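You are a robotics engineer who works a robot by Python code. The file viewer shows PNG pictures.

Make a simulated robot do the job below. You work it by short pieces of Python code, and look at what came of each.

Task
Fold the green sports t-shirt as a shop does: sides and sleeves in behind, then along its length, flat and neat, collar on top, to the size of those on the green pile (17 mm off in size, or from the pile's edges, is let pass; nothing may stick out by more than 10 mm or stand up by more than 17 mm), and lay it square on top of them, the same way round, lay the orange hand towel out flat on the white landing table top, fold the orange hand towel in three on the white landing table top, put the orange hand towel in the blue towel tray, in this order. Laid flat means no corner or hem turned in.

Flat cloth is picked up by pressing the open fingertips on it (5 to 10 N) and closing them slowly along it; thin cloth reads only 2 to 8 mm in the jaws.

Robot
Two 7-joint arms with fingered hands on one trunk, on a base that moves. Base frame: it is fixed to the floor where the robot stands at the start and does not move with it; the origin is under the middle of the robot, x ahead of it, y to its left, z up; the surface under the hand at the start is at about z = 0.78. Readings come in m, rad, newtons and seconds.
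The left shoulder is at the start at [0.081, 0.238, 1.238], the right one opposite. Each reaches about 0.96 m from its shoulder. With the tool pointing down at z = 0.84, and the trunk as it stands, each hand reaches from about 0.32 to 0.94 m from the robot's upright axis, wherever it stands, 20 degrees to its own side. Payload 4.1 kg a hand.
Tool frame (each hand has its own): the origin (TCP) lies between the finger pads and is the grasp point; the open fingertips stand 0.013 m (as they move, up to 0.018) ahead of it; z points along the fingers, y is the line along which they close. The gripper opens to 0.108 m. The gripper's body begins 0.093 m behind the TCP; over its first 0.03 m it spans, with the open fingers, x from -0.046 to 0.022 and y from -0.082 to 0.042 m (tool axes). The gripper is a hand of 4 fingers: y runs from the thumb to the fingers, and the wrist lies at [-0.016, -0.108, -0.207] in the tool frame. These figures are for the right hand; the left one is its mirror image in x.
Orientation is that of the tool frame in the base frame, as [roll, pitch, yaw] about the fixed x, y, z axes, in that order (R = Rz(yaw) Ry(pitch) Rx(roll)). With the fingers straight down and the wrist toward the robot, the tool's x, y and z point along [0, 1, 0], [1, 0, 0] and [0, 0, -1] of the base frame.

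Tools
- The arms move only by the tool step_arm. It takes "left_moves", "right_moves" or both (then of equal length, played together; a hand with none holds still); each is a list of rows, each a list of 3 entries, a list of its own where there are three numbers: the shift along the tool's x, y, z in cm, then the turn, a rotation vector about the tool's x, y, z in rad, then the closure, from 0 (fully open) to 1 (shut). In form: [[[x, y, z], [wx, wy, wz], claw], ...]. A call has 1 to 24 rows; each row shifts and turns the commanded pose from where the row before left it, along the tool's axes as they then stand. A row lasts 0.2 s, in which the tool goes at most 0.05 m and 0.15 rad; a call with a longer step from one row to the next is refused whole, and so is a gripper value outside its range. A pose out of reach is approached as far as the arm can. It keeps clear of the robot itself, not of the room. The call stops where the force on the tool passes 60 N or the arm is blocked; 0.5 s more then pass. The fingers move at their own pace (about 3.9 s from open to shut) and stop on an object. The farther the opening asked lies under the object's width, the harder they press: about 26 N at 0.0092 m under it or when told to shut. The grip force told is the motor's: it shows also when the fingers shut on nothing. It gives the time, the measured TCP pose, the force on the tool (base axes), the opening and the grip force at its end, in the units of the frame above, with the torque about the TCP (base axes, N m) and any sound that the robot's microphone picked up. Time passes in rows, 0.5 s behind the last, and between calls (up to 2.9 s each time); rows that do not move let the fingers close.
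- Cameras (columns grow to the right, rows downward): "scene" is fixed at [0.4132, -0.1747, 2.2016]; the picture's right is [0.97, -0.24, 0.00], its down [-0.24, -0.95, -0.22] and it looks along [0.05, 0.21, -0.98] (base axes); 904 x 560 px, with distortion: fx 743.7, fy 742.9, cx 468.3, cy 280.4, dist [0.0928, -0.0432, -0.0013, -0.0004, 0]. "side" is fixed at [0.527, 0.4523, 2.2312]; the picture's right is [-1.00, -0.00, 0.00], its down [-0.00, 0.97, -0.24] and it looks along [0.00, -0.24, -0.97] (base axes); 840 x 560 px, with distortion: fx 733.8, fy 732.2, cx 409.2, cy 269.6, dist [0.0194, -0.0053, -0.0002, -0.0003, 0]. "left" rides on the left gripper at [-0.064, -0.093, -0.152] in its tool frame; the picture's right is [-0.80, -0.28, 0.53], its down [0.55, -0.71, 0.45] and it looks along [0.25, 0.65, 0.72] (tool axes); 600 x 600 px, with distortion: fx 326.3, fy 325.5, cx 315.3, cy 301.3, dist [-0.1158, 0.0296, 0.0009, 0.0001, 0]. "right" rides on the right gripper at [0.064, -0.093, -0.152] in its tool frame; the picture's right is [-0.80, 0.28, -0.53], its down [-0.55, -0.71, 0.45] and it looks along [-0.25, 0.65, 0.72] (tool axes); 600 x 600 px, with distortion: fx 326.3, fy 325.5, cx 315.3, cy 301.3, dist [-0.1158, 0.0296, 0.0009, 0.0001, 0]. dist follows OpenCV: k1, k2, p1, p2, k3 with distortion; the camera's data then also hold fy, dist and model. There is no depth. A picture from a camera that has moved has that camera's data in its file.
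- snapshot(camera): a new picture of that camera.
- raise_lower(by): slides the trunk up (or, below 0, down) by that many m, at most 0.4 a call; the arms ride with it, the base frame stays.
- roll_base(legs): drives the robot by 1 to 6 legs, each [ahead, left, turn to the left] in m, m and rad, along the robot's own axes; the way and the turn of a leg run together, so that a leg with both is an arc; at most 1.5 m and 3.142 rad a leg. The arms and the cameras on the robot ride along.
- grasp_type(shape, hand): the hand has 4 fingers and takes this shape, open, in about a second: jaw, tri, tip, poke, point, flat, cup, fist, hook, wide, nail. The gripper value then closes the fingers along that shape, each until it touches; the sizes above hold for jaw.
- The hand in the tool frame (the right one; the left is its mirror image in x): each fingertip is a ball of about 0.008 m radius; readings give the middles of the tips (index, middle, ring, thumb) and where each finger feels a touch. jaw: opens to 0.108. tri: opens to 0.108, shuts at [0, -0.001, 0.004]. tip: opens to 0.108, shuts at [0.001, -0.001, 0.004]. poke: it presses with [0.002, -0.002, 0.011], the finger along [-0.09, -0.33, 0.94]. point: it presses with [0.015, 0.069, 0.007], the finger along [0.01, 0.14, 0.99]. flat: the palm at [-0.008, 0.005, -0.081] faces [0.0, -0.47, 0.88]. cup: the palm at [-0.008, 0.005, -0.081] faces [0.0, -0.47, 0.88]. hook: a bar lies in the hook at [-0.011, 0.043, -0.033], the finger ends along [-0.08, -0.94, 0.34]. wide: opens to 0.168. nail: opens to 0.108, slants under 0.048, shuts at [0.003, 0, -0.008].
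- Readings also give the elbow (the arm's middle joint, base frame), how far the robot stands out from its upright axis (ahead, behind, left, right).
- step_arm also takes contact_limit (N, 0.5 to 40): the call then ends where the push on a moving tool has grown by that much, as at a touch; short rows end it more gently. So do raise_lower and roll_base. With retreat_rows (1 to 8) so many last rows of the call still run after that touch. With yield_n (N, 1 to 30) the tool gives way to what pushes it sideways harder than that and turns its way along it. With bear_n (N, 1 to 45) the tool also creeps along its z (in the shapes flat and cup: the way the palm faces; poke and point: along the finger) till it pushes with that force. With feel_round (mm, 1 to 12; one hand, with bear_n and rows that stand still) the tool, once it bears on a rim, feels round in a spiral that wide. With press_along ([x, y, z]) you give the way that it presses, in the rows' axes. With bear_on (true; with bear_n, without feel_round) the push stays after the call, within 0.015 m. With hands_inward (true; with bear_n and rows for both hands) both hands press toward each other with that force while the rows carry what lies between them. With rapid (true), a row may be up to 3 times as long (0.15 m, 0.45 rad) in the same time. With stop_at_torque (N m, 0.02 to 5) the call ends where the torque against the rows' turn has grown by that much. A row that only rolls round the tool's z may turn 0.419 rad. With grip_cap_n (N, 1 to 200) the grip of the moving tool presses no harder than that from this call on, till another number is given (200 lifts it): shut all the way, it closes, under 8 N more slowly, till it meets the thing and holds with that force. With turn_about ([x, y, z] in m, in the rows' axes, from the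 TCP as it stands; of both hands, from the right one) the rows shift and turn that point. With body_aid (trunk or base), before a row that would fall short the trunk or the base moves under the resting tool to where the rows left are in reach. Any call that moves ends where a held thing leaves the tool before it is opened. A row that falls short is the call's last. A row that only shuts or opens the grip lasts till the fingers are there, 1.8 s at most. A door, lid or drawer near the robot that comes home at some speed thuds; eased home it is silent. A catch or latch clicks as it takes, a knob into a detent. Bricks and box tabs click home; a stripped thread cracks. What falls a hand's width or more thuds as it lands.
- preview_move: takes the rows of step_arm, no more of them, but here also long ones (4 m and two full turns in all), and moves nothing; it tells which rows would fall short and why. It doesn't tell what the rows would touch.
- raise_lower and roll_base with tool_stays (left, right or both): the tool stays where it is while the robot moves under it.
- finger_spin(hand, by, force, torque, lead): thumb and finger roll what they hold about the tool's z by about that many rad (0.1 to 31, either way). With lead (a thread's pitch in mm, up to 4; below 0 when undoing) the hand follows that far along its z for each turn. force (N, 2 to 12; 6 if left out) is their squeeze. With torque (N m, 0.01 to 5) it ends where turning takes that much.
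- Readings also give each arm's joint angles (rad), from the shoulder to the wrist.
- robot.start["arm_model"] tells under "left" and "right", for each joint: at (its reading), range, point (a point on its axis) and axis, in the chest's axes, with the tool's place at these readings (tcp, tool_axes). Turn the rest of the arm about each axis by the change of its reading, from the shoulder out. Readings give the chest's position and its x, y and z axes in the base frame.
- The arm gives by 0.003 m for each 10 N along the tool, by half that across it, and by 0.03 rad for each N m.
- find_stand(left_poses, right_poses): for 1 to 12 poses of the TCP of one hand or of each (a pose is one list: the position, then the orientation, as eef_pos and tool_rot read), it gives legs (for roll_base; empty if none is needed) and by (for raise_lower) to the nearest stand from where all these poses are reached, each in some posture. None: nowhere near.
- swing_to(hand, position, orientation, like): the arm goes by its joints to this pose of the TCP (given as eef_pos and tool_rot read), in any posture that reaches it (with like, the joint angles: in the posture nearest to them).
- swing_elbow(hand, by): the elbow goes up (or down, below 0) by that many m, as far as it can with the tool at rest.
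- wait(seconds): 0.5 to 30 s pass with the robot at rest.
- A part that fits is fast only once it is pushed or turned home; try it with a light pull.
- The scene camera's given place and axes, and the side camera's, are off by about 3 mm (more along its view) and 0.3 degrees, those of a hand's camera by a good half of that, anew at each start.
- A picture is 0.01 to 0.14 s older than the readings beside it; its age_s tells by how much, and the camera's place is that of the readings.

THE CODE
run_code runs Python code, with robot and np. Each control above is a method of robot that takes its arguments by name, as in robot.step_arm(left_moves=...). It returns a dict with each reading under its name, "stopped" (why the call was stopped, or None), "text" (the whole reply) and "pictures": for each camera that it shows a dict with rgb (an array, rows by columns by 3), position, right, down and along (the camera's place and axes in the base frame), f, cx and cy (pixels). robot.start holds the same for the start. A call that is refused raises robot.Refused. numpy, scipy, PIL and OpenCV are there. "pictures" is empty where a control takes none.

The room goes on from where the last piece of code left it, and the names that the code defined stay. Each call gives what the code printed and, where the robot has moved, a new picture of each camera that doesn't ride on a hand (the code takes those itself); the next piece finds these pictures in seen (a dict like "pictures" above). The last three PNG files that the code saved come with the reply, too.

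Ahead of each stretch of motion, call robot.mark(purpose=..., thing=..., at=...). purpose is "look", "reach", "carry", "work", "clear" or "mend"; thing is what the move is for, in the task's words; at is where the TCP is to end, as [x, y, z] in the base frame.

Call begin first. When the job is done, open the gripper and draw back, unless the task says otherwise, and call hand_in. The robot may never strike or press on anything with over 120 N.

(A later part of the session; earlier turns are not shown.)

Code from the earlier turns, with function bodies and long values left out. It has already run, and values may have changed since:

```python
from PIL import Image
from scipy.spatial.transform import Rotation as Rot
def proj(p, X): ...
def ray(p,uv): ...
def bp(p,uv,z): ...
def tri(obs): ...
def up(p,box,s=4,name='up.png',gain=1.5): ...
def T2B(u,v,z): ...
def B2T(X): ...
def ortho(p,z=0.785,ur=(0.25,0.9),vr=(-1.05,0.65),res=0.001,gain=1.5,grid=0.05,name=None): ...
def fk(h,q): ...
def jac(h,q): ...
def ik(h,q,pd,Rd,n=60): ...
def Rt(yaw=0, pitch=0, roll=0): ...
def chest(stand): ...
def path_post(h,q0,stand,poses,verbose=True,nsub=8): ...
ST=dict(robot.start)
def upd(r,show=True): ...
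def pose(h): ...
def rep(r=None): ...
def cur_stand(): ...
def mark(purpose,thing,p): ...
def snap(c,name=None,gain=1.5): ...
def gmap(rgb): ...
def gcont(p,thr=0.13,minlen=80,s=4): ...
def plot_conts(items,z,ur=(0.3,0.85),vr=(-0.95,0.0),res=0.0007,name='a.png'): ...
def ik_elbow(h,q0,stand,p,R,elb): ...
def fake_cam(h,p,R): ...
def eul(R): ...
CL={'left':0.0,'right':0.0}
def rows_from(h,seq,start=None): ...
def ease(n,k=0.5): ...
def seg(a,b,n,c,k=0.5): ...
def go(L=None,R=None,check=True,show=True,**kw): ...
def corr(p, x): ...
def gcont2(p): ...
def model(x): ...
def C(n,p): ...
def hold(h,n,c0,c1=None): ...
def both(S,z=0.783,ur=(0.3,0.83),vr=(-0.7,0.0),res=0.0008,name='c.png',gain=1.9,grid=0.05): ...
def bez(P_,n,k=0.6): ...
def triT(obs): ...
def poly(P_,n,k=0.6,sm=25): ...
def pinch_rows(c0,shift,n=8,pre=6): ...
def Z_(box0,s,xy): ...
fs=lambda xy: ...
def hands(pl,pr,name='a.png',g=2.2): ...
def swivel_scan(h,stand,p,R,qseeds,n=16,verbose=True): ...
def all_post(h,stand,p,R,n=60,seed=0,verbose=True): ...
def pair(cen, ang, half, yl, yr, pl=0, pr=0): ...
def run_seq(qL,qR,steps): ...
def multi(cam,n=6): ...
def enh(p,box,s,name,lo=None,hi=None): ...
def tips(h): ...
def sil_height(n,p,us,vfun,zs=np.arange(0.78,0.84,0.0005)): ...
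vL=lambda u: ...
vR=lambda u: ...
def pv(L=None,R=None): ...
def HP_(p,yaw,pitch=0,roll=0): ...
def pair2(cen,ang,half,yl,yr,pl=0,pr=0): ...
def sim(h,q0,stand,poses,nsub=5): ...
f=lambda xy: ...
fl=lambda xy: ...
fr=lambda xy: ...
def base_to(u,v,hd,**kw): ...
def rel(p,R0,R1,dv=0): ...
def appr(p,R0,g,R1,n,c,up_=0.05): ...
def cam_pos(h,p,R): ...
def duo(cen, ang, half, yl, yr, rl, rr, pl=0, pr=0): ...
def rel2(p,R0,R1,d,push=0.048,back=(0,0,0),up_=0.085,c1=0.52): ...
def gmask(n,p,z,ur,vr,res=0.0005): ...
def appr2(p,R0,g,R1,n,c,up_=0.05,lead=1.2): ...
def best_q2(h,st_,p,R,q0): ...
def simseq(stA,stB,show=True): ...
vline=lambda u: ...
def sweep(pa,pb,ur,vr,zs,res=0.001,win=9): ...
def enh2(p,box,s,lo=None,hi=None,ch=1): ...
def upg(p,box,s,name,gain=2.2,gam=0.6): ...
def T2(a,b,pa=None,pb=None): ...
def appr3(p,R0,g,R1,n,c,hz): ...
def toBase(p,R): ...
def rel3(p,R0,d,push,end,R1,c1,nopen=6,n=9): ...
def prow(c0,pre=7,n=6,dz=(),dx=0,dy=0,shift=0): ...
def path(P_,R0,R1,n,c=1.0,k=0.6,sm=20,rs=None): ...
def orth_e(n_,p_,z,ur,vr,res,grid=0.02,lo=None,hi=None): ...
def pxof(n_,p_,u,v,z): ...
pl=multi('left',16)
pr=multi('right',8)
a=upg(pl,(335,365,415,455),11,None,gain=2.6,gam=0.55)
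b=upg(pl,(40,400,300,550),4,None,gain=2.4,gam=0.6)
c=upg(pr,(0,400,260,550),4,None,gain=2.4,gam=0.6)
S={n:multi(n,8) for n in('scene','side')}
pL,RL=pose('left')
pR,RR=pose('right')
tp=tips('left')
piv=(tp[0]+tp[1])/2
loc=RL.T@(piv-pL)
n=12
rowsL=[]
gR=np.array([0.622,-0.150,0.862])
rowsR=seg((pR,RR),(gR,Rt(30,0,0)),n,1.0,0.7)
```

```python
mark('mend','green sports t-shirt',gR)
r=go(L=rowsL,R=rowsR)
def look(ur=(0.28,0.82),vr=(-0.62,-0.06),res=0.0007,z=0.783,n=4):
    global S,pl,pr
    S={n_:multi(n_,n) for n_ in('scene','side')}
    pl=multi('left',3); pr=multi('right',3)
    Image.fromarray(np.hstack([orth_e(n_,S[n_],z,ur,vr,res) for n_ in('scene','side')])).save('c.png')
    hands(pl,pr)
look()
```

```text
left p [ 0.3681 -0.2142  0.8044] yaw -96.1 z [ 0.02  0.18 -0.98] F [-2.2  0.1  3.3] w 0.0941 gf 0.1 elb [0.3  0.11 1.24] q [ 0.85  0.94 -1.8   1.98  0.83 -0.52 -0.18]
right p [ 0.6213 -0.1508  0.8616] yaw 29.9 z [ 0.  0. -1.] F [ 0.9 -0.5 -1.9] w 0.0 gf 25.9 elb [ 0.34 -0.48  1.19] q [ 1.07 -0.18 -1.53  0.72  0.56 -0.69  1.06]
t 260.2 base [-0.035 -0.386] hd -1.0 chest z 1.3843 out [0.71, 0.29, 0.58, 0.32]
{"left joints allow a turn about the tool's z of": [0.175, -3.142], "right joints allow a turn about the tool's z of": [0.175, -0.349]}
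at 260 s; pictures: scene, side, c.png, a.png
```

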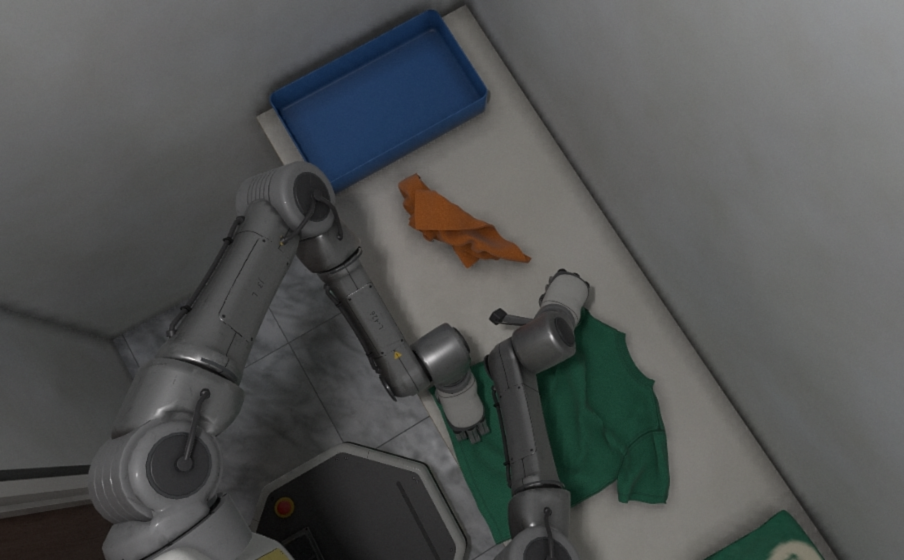

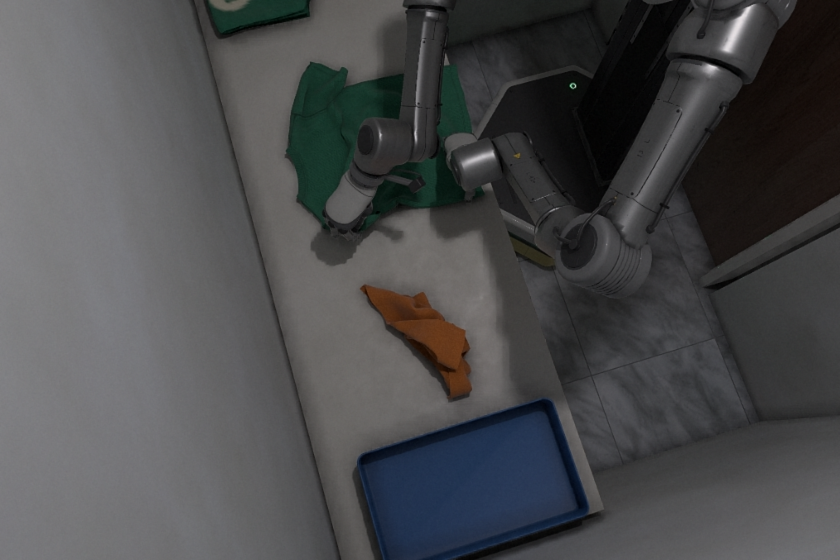

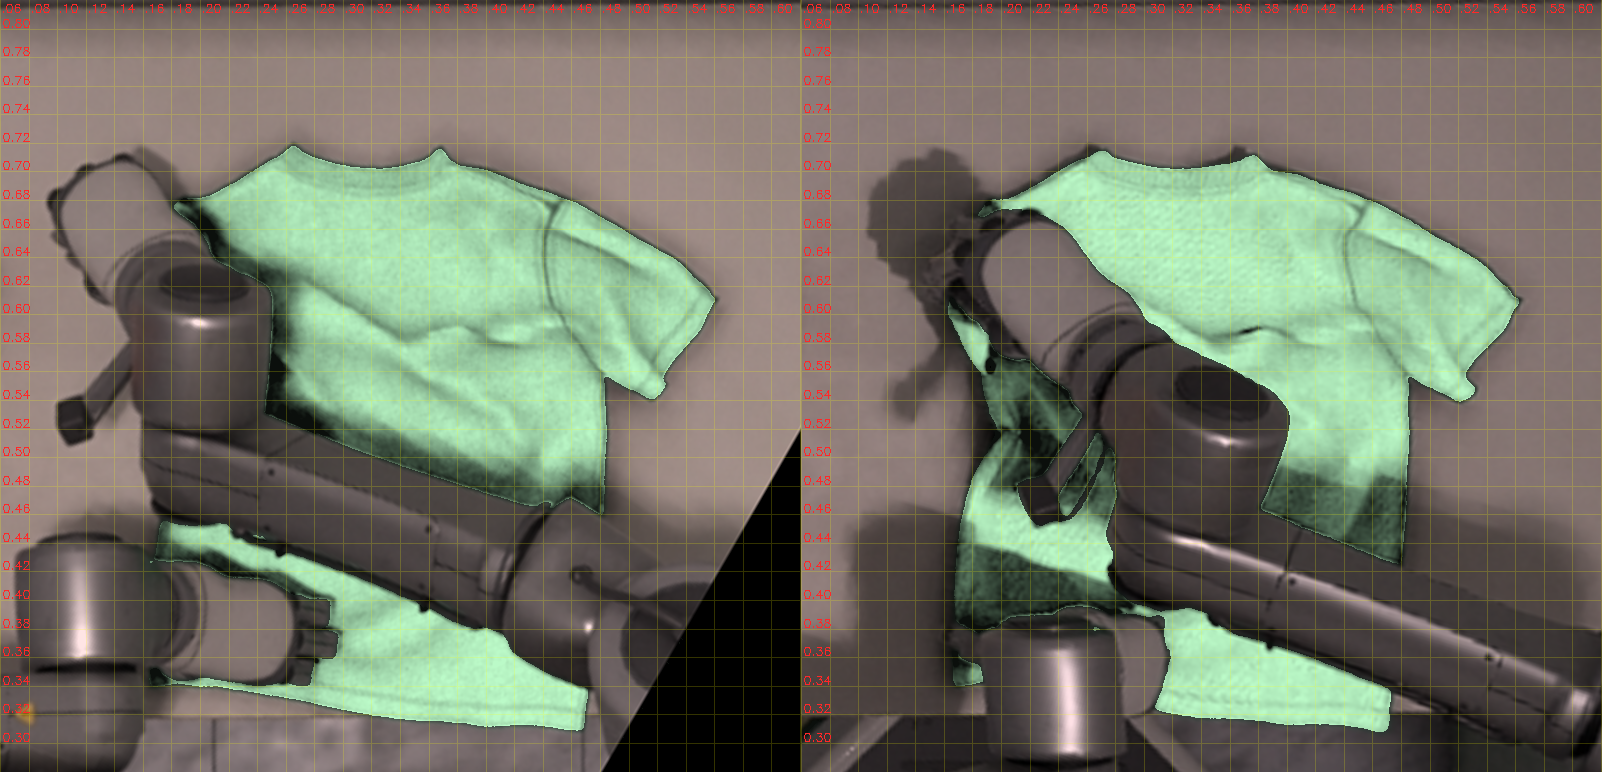

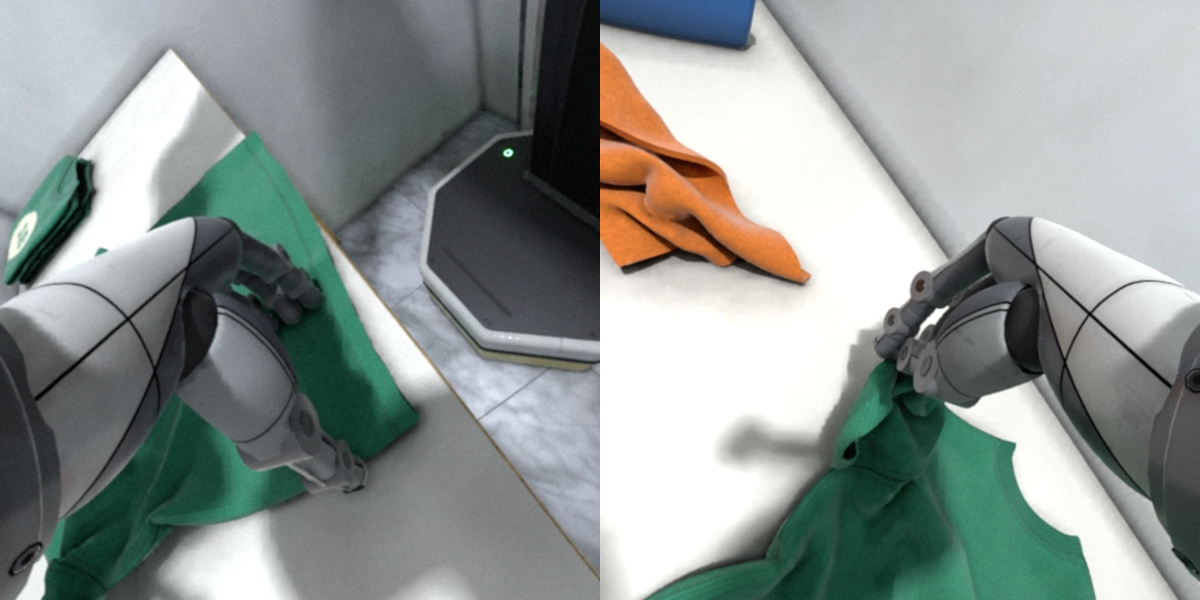

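```python
pl=multi('left',10); pr=multi('right',8)
b=upg(pl,(30,360,440,600),3,None,gain=2.4,gam=0.6)
c=upg(pr,(0,350,410,600),3,None,gain=2.4,gam=0.6)
Image.fromarray(np.vstack([b,c])).save('b.png')
Image.fromarray(orth_e('left',pl,0.784,(0.31,0.60),(-0.30,-0.10),0.0003,grid=0.01)).save('a.png')
```

```text
at 260 s; pictures: b.png, a.png
```

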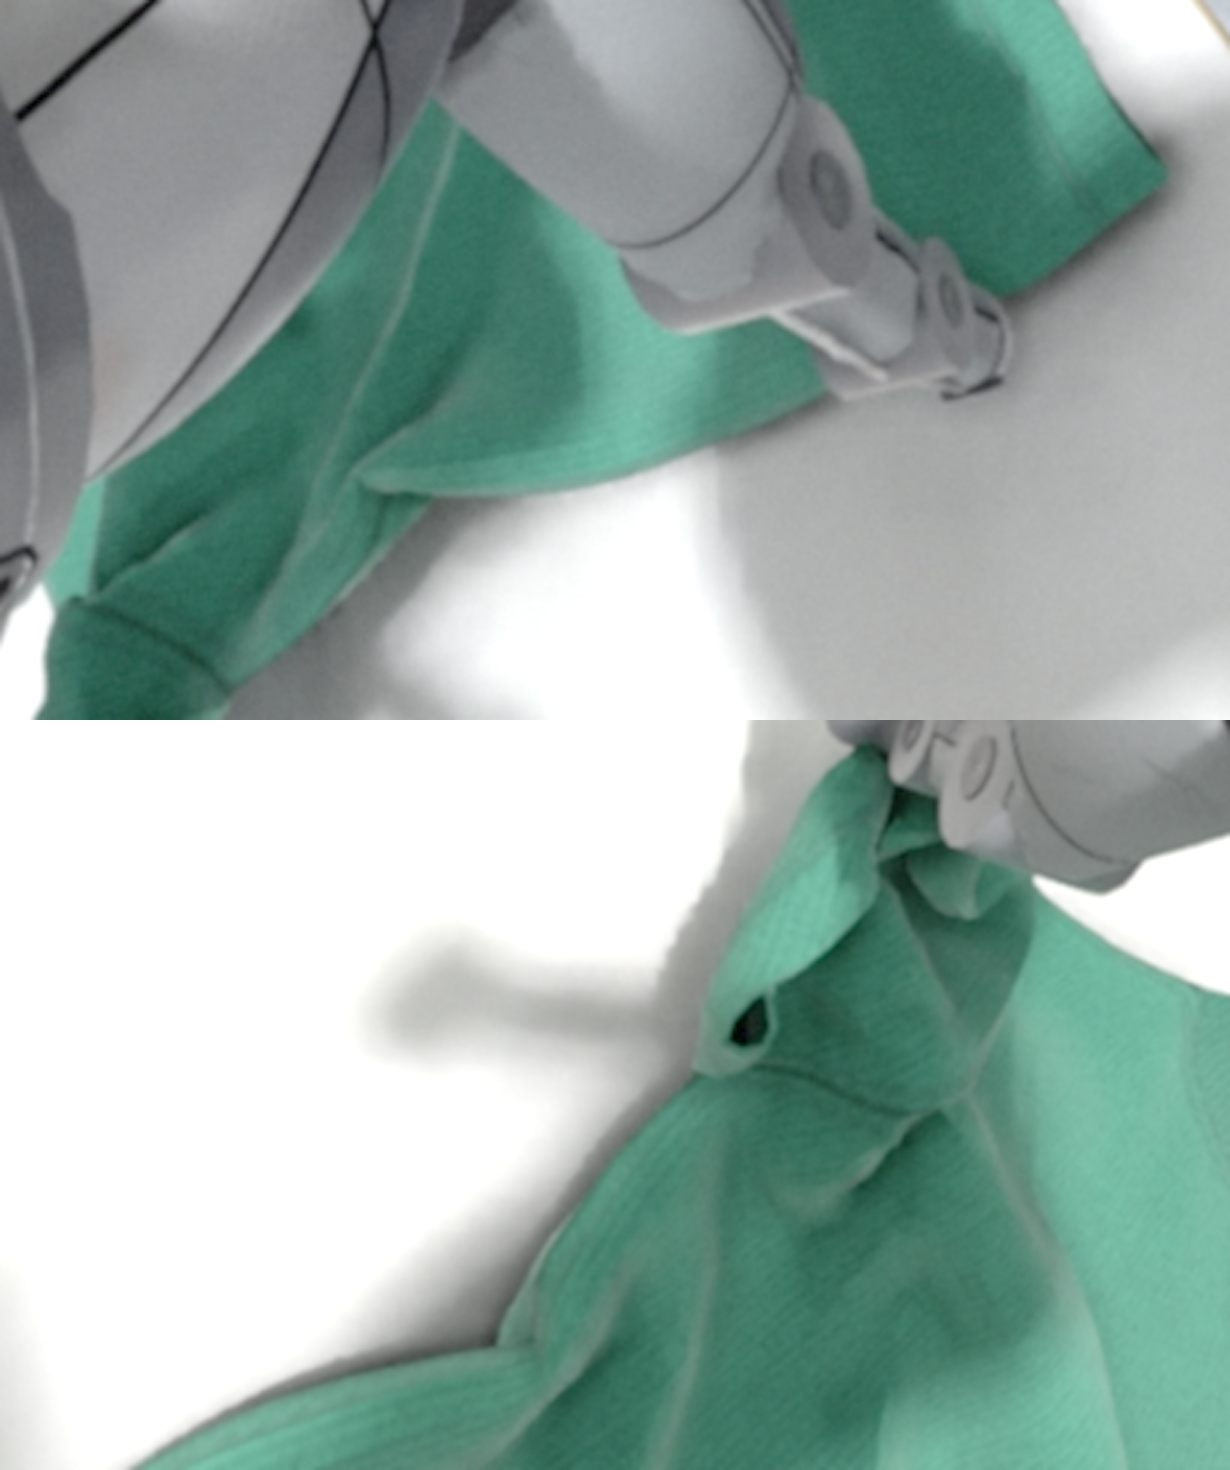

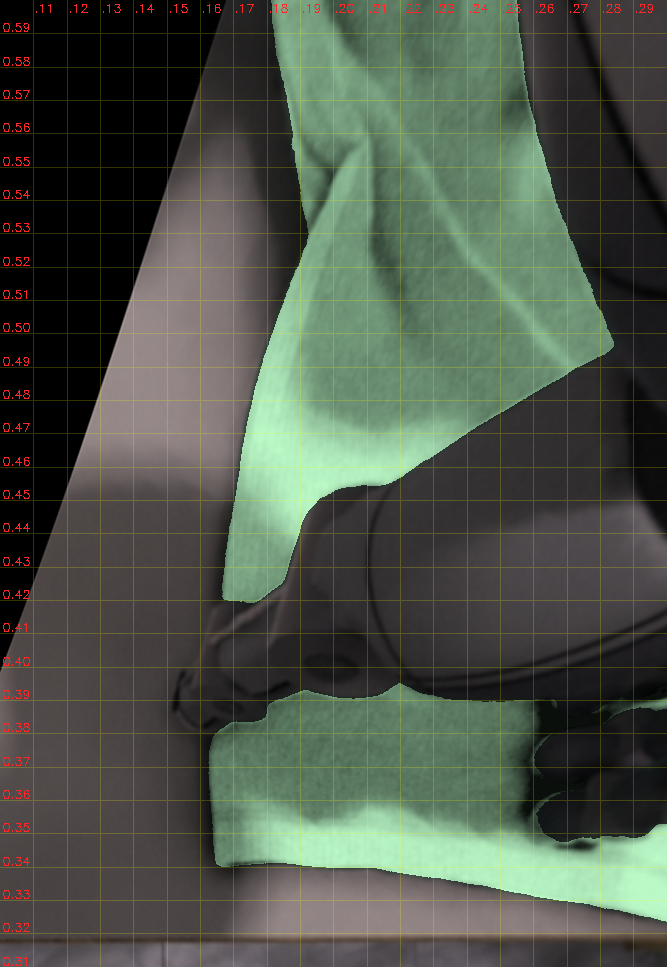

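```python
pR,RR=pose('right')
gR=np.array([0.668,-0.158,0.858])
rowsR=seg((pR,RR),(gR,Rt(30,22,0)),8,1.0,0.7)
print(cam_pos('right',*rowsR[-1][:2]))
mark('work','green sports t-shirt',gR)
r=go(R=rowsR)
look()
b=upg(pl,(30,360,440,600),3,None,gain=2.4,gam=0.6)
Image.fromarray(b).save('b.png')
```

```text
[ 0.51201261 -0.17415852  0.96409353]
left p [ 0.3677 -0.2145  0.8042] yaw -96.1 z [ 0.02  0.18 -0.98] F [-2.3 -1.   2.5] w 0.0938 gf 0.1 elb [0.3  0.11 1.24] q [ 0.85  0.94 -1.8   1.98  0.83 -0.52 -0.18]
right p [ 0.6684 -0.1574  0.8586] yaw 29.9 z [ 0.32  0.19 -0.93] F [-0.2 -1.2 -2.1] w 0.0 gf 26.3 elb [ 0.32 -0.49  1.16] q [ 0.99 -0.16 -1.68  0.48 -0.34 -0.36  1.93]
t 263.4 base [-0.035 -0.386] hd -1.0 chest z 1.3846 out [0.74, 0.29, 0.58, 0.32]
{"right joints allow a turn about the tool's z of": [0.349, -0.175]}
at 263 s; pictures: scene, side, c.png, a.png, b.png
```

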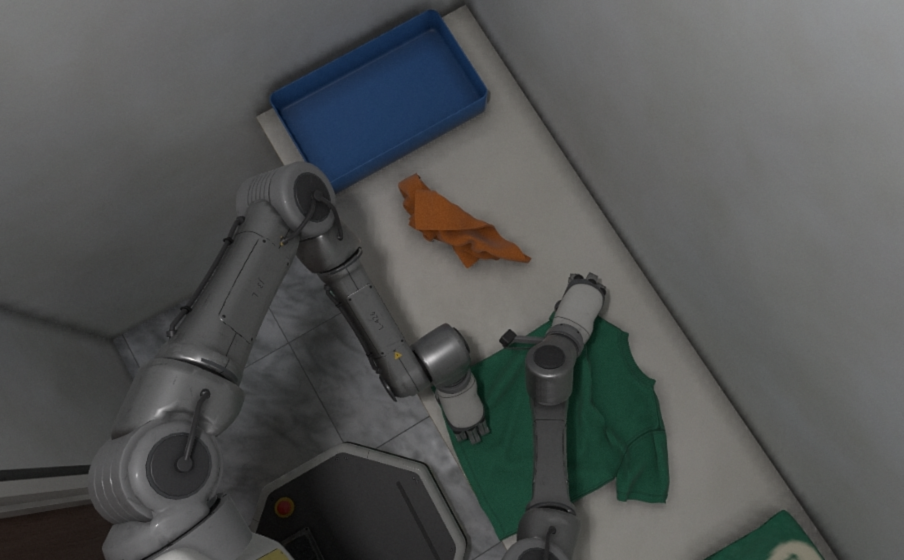

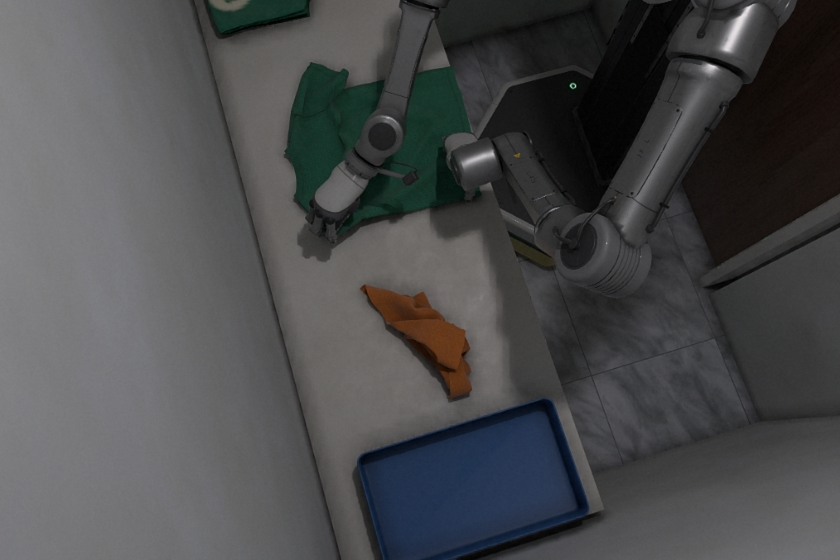

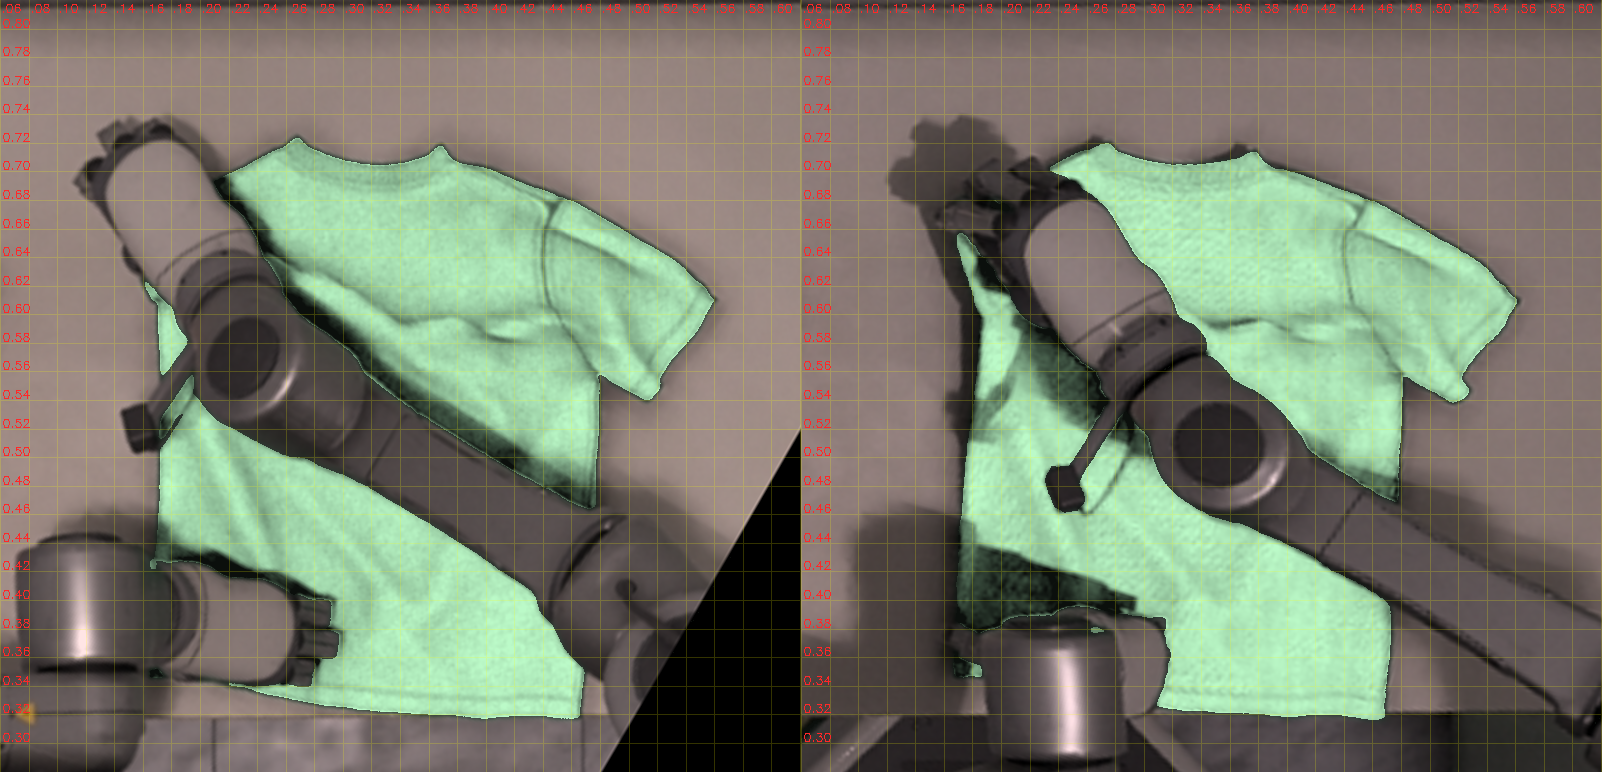

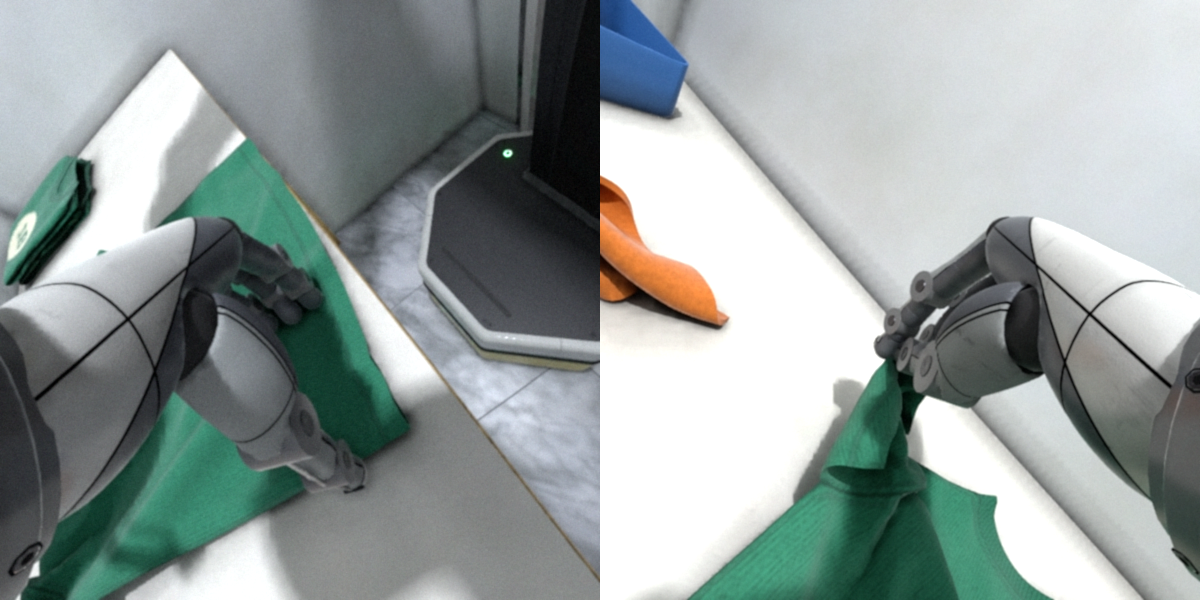

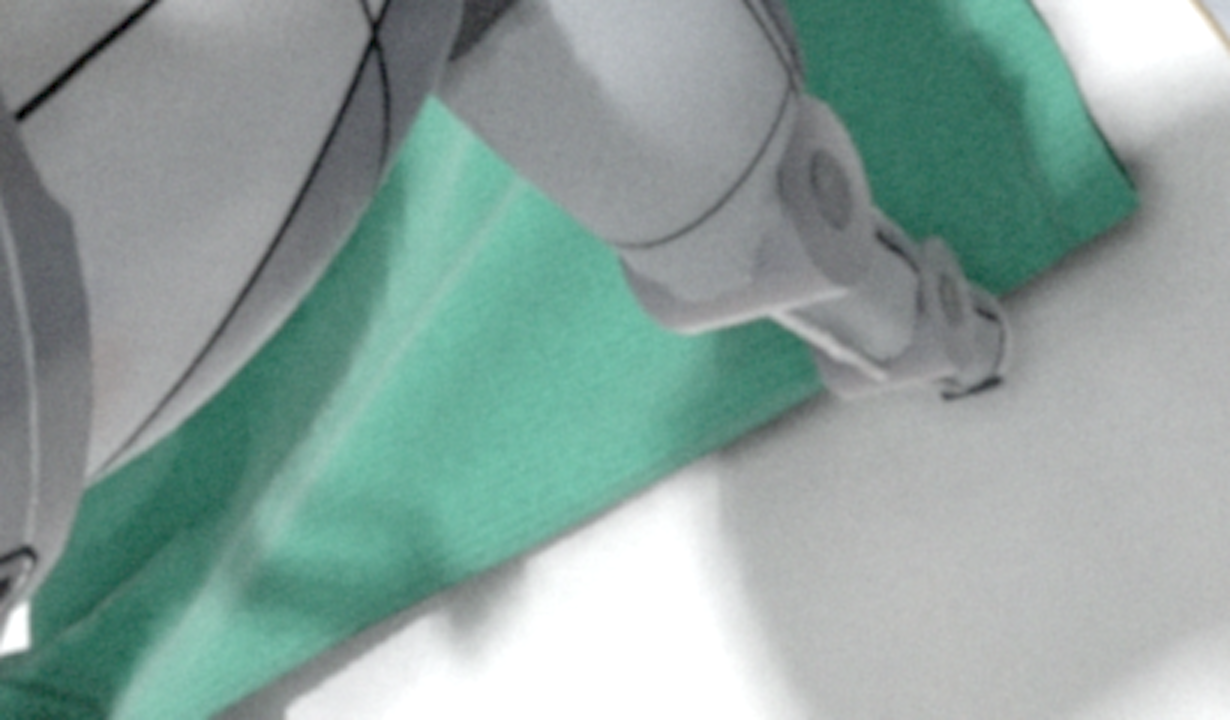

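```python
pL,RL=pose('left')
g=np.array([0.369,-0.1775,0.7985]); R1=Rt(-92,0,0)
n=13
pts=bez([pL,pL+[0,0.002,0.022],g+[0,0,0.022],g],n,0.3)
rv=Rot.from_matrix(RL.T@R1).as_rotvec()
rows=[(q,RL@Rot.from_rotvec(rv*min(1,(i+1)/8)).as_matrix(),min(0.76,0.14+0.056*i)) for i,q in enumerate(pts)]
print(np.round([np.r_[r_[0],r_[2]] for r_ in rows],3))
mark('reach','green sports t-shirt',g)
r=go(L=rows)
print(tips('left'))
pl=multi('left',6)
upg(pl,(230,300,440,490),5,'a.png',gain=2.4,gam=0.6)
Image.fromarray(orth_e('left',pl,0.784,(0.31,0.49),(-0.30,-0.12),0.0002,grid=0.01)).save('b.png')
```

```text
[[ 0.368 -0.214  0.807  0.14 ]
 [ 0.368 -0.213  0.811  0.196]
 [ 0.368 -0.21   0.814  0.252]
 [ 0.368 -0.206  0.817  0.308]
 [ 0.368 -0.202  0.818  0.364]
 [ 0.368 -0.197  0.818  0.42 ]
 [ 0.368 -0.192  0.817  0.476]
 [ 0.369 -0.187  0.815  0.532]
 [ 0.369 -0.184  0.812  0.588]
 [ 0.369 -0.181  0.809  0.644]
 [ 0.369 -0.179  0.805  0.7  ]
 [ 0.369 -0.178  0.802  0.756]
 [ 0.369 -0.178  0.798  0.76 ]]
left p [ 0.3681 -0.1766  0.7974] yaw -92.0 z [ 0.    0.01 -1.  ] F [-3.2 -1.9  2.3] w 0.0192 gf 1.1 elb [0.29 0.13 1.27] q [ 0.88  1.03 -1.91  1.93  1.04 -0.18 -0.38]
right p [ 0.6685 -0.1572  0.8586] yaw 29.9 z [ 0.32  0.19 -0.93] F [ 0.4 -1.  -1.8] w 0.0 gf 25.9 elb [ 0.32 -0.49  1.16] q [ 0.99 -0.16 -1.68  0.48 -0.34 -0.36  1.93]
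t 267.3 base [-0.035 -0.386] hd -1.0 chest z 1.3846 out [0.74, 0.29, 0.61, 0.32]
{"left joints allow a turn about the tool's z of": [0.0, -2.793]}
[[ 0.35977262 -0.19139838  0.79352467]
 [ 0.37725116 -0.19230784  0.79375648]
 [ 0.39457937 -0.1887393   0.79683519]
 [ 0.36995555 -0.15744077  0.79460595]]
at 267 s; pictures: scene, side, a.png, b.png
```

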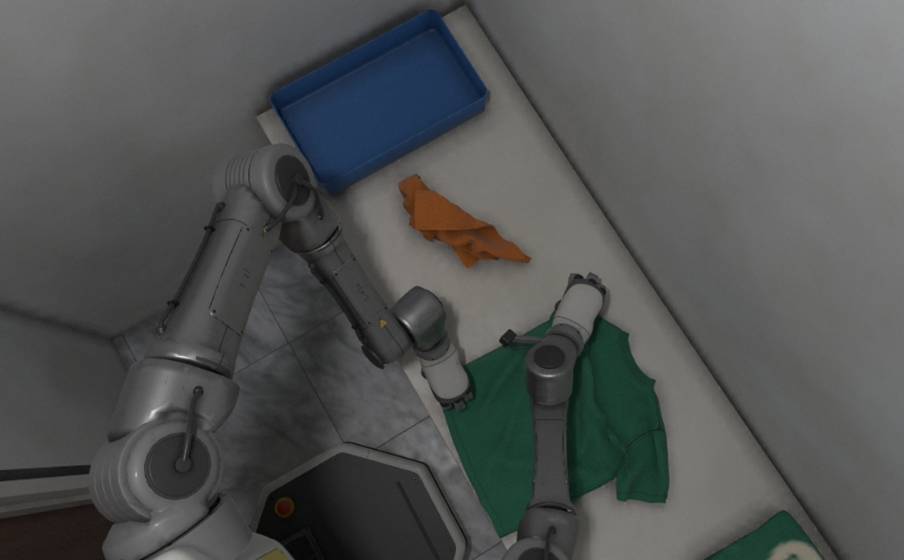

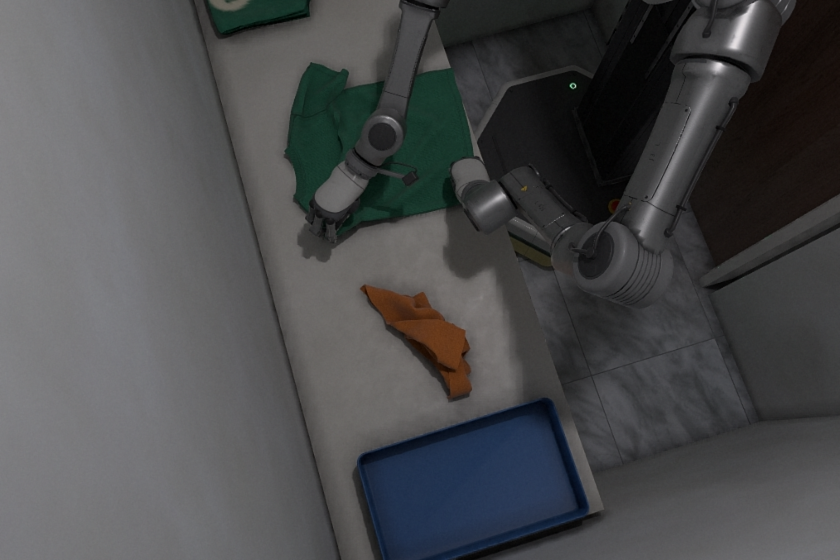

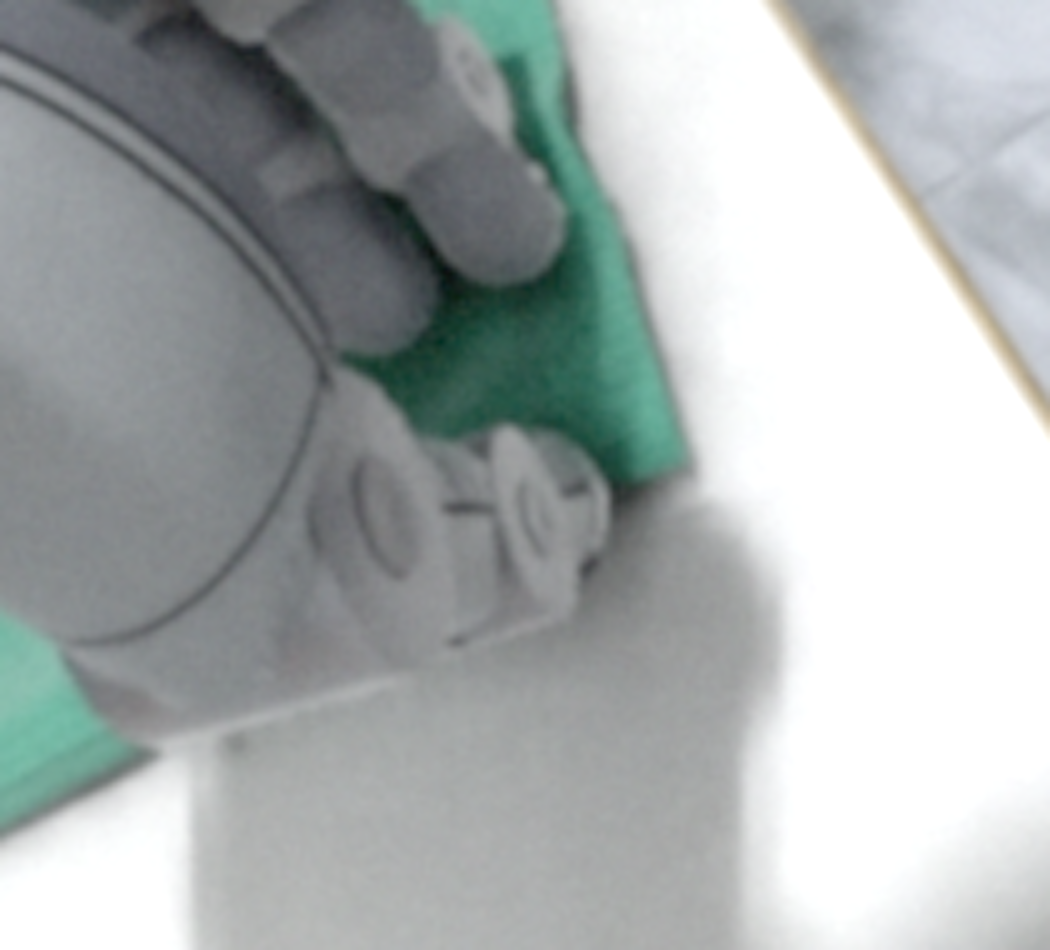

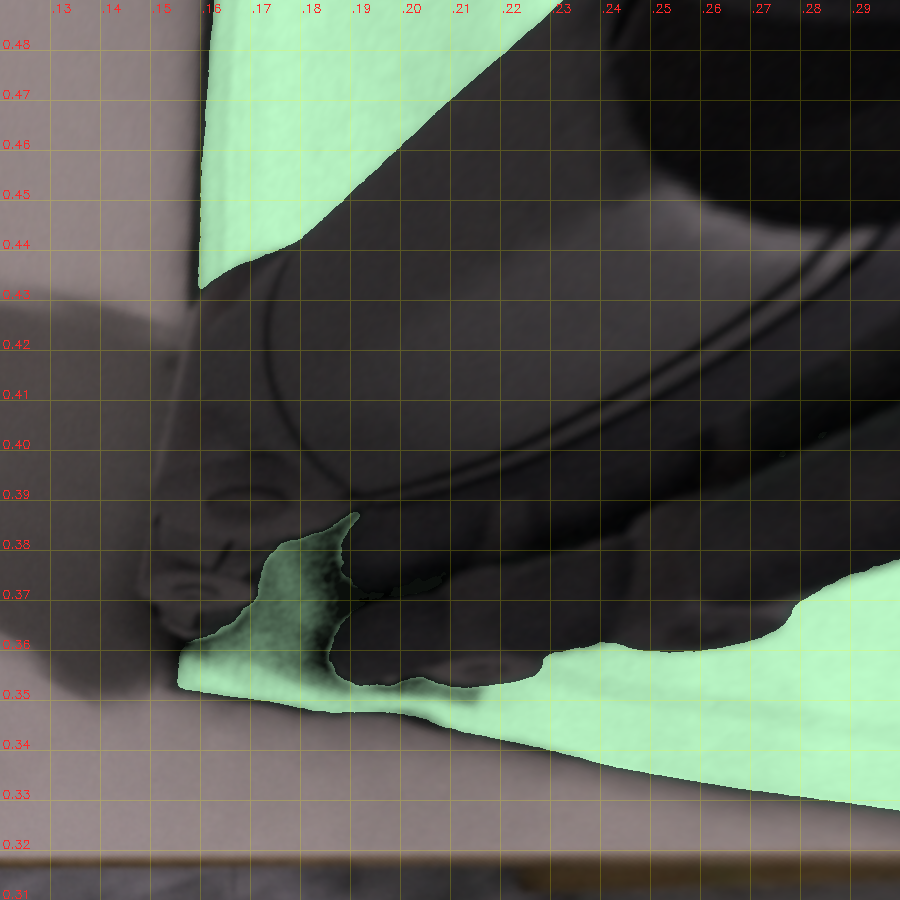

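```python
mark('work','green sports t-shirt',[0.368,-0.177,0.793])
r=upd(robot.step_arm(left_moves=prow(0.76,pre=5,n=6,dz=(0.2,0.15)),bear_n=6)); CL['left']=1.0
print(tips('left'), ST.get('left_touch'))
pl=multi('left',6)
upg(pl,(230,300,440,490),5,'a.png',gain=2.4,gam=0.6)
```

```text
left p [ 0.3692 -0.1776  0.7935] yaw -91.9 z [ 0.    0.01 -1.  ] F [ 0.7 -0.6  7.1] w 0.0042 gf 25.8 elb [0.29 0.13 1.26] q [ 0.88  1.02 -1.91  1.91  1.05 -0.17 -0.39]
right p [ 0.6685 -0.1574  0.8587] yaw 29.9 z [ 0.32  0.19 -0.93] F [ 1.  -1.  -1.6] w 0.0 gf 26.1 elb [ 0.32 -0.49  1.16] q [ 0.99 -0.16 -1.68  0.48 -0.34 -0.36  1.93]
t 271.6 base [-0.035 -0.386] hd -1.0 chest z 1.3846 out [0.74, 0.29, 0.6, 0.32]
{'left_mean force': [-1.23, -2.08, 5.17], 'right_mean force': [0.91, -0.79, -1.67], "left joints allow a turn about the tool's z of": [0.0, -2.618]}
[[ 0.35852887 -0.18738371  0.78921226]
 [ 0.38051663 -0.18503636  0.79117645]
 [ 0.39634229 -0.18438677  0.7938159 ]
 [ 0.3669302  -0.17538615  0.79320925]] None
at 272 s; pictures: scene, side, a.png
```

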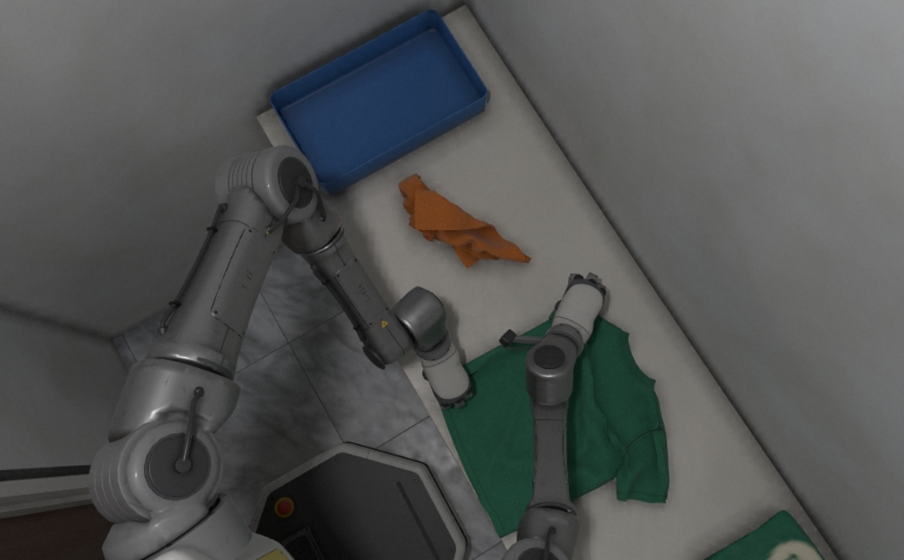

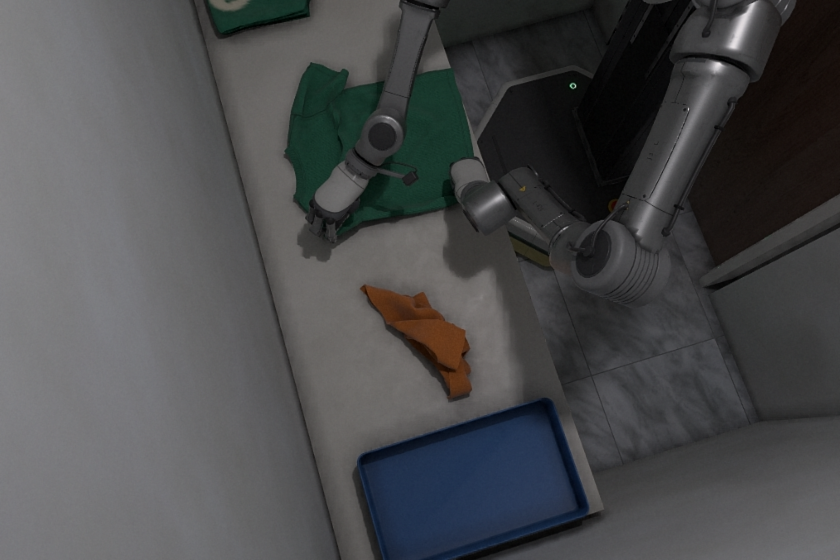

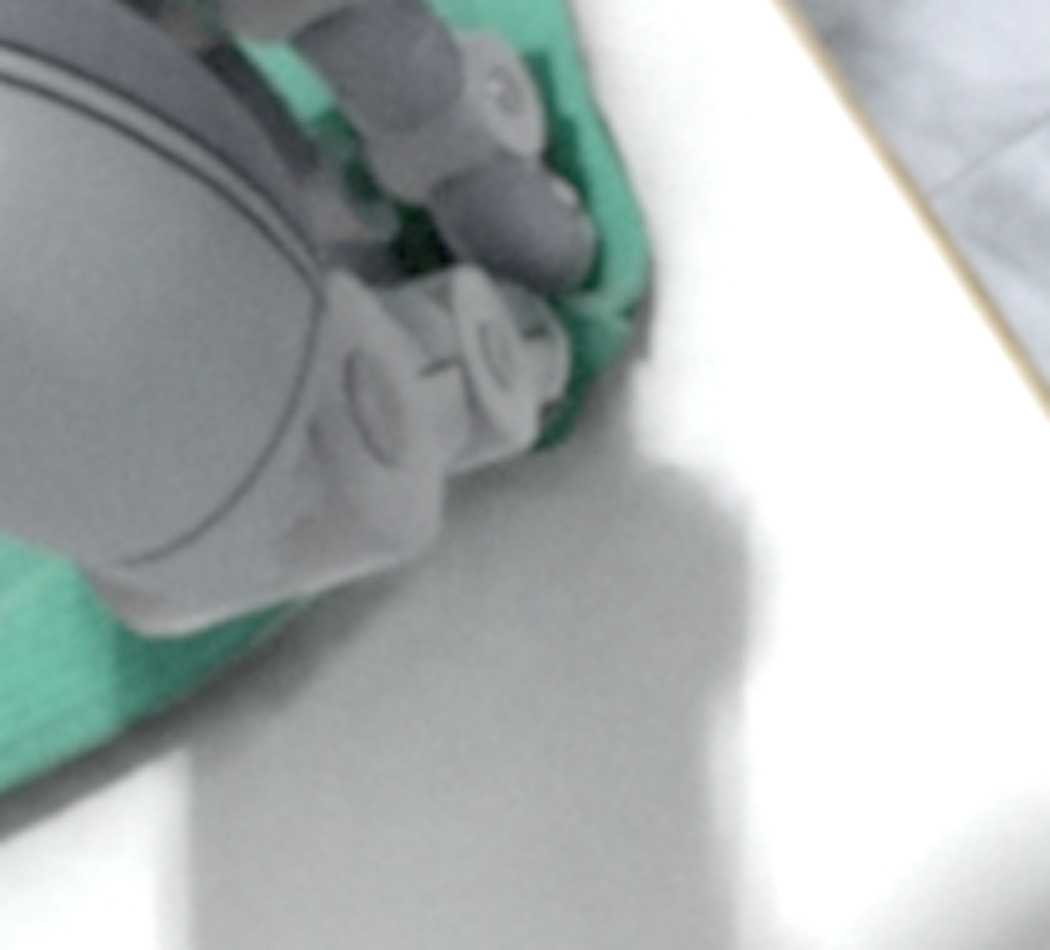

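```python
pL,RL=pose('left'); pR,RR=pose('right')
n=20
gL=np.array([0.355,-0.262,0.808]); gR=np.array([0.603,-0.352,0.816])
rowsL=path([pL,[0.367,-0.185,0.812],[0.362,-0.212,0.835],[0.357,-0.245,0.826],gL],RL,Rt(-88,0,0),n,1.0,k=0.6,sm=25)
rowsR=path([pR,[0.645,-0.19,0.872],[0.622,-0.245,0.878],[0.606,-0.31,0.852],gR],RR,Rt(55,0,0),n,1.0,k=0.6,sm=25)
print(np.round([np.linalg.norm(a[0]-b[0]) for a,b in zip(rowsL,rowsR)],3))
mark('work','green sports t-shirt',gR)
r=go(L=rowsL,R=rowsR)
look()
```

```text
[0.304 0.3   0.295 0.29  0.285 0.28  0.275 0.271 0.267 0.264 0.262 0.261
 0.26  0.259 0.26  0.261 0.262 0.263 0.263 0.264]
left p [ 0.354  -0.2615  0.8055] yaw -88.0 z [-0.  0. -1.] F [-0.2 -0.2 -0.4] w 0.001 gf 25.6 elb [0.26 0.11 1.2 ] q [ 0.66  0.92 -1.63  1.98  0.73 -0.43 -0.09]
right p [ 0.6031 -0.3529  0.8176] yaw 55.2 z [ 0.01 -0.   -1.  ] F [ 1.  -0.7 -1.2] w 0.0 gf 26.2 elb [ 0.4  -0.66  1.25] q [ 1.2   0.34 -2.1   1.14  0.16 -0.11  1.53]
t 276.1 base [-0.035 -0.386] hd -1.0 chest z 1.3841 out [0.7, 0.29, 0.58, 0.35]
{"left joints allow a turn about the tool's z of": [0.349, -2.443], "right joints allow a turn about the tool's z of": [2.094, -0.873]}
at 276 s; pictures: scene, side, c.png, a.png
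```

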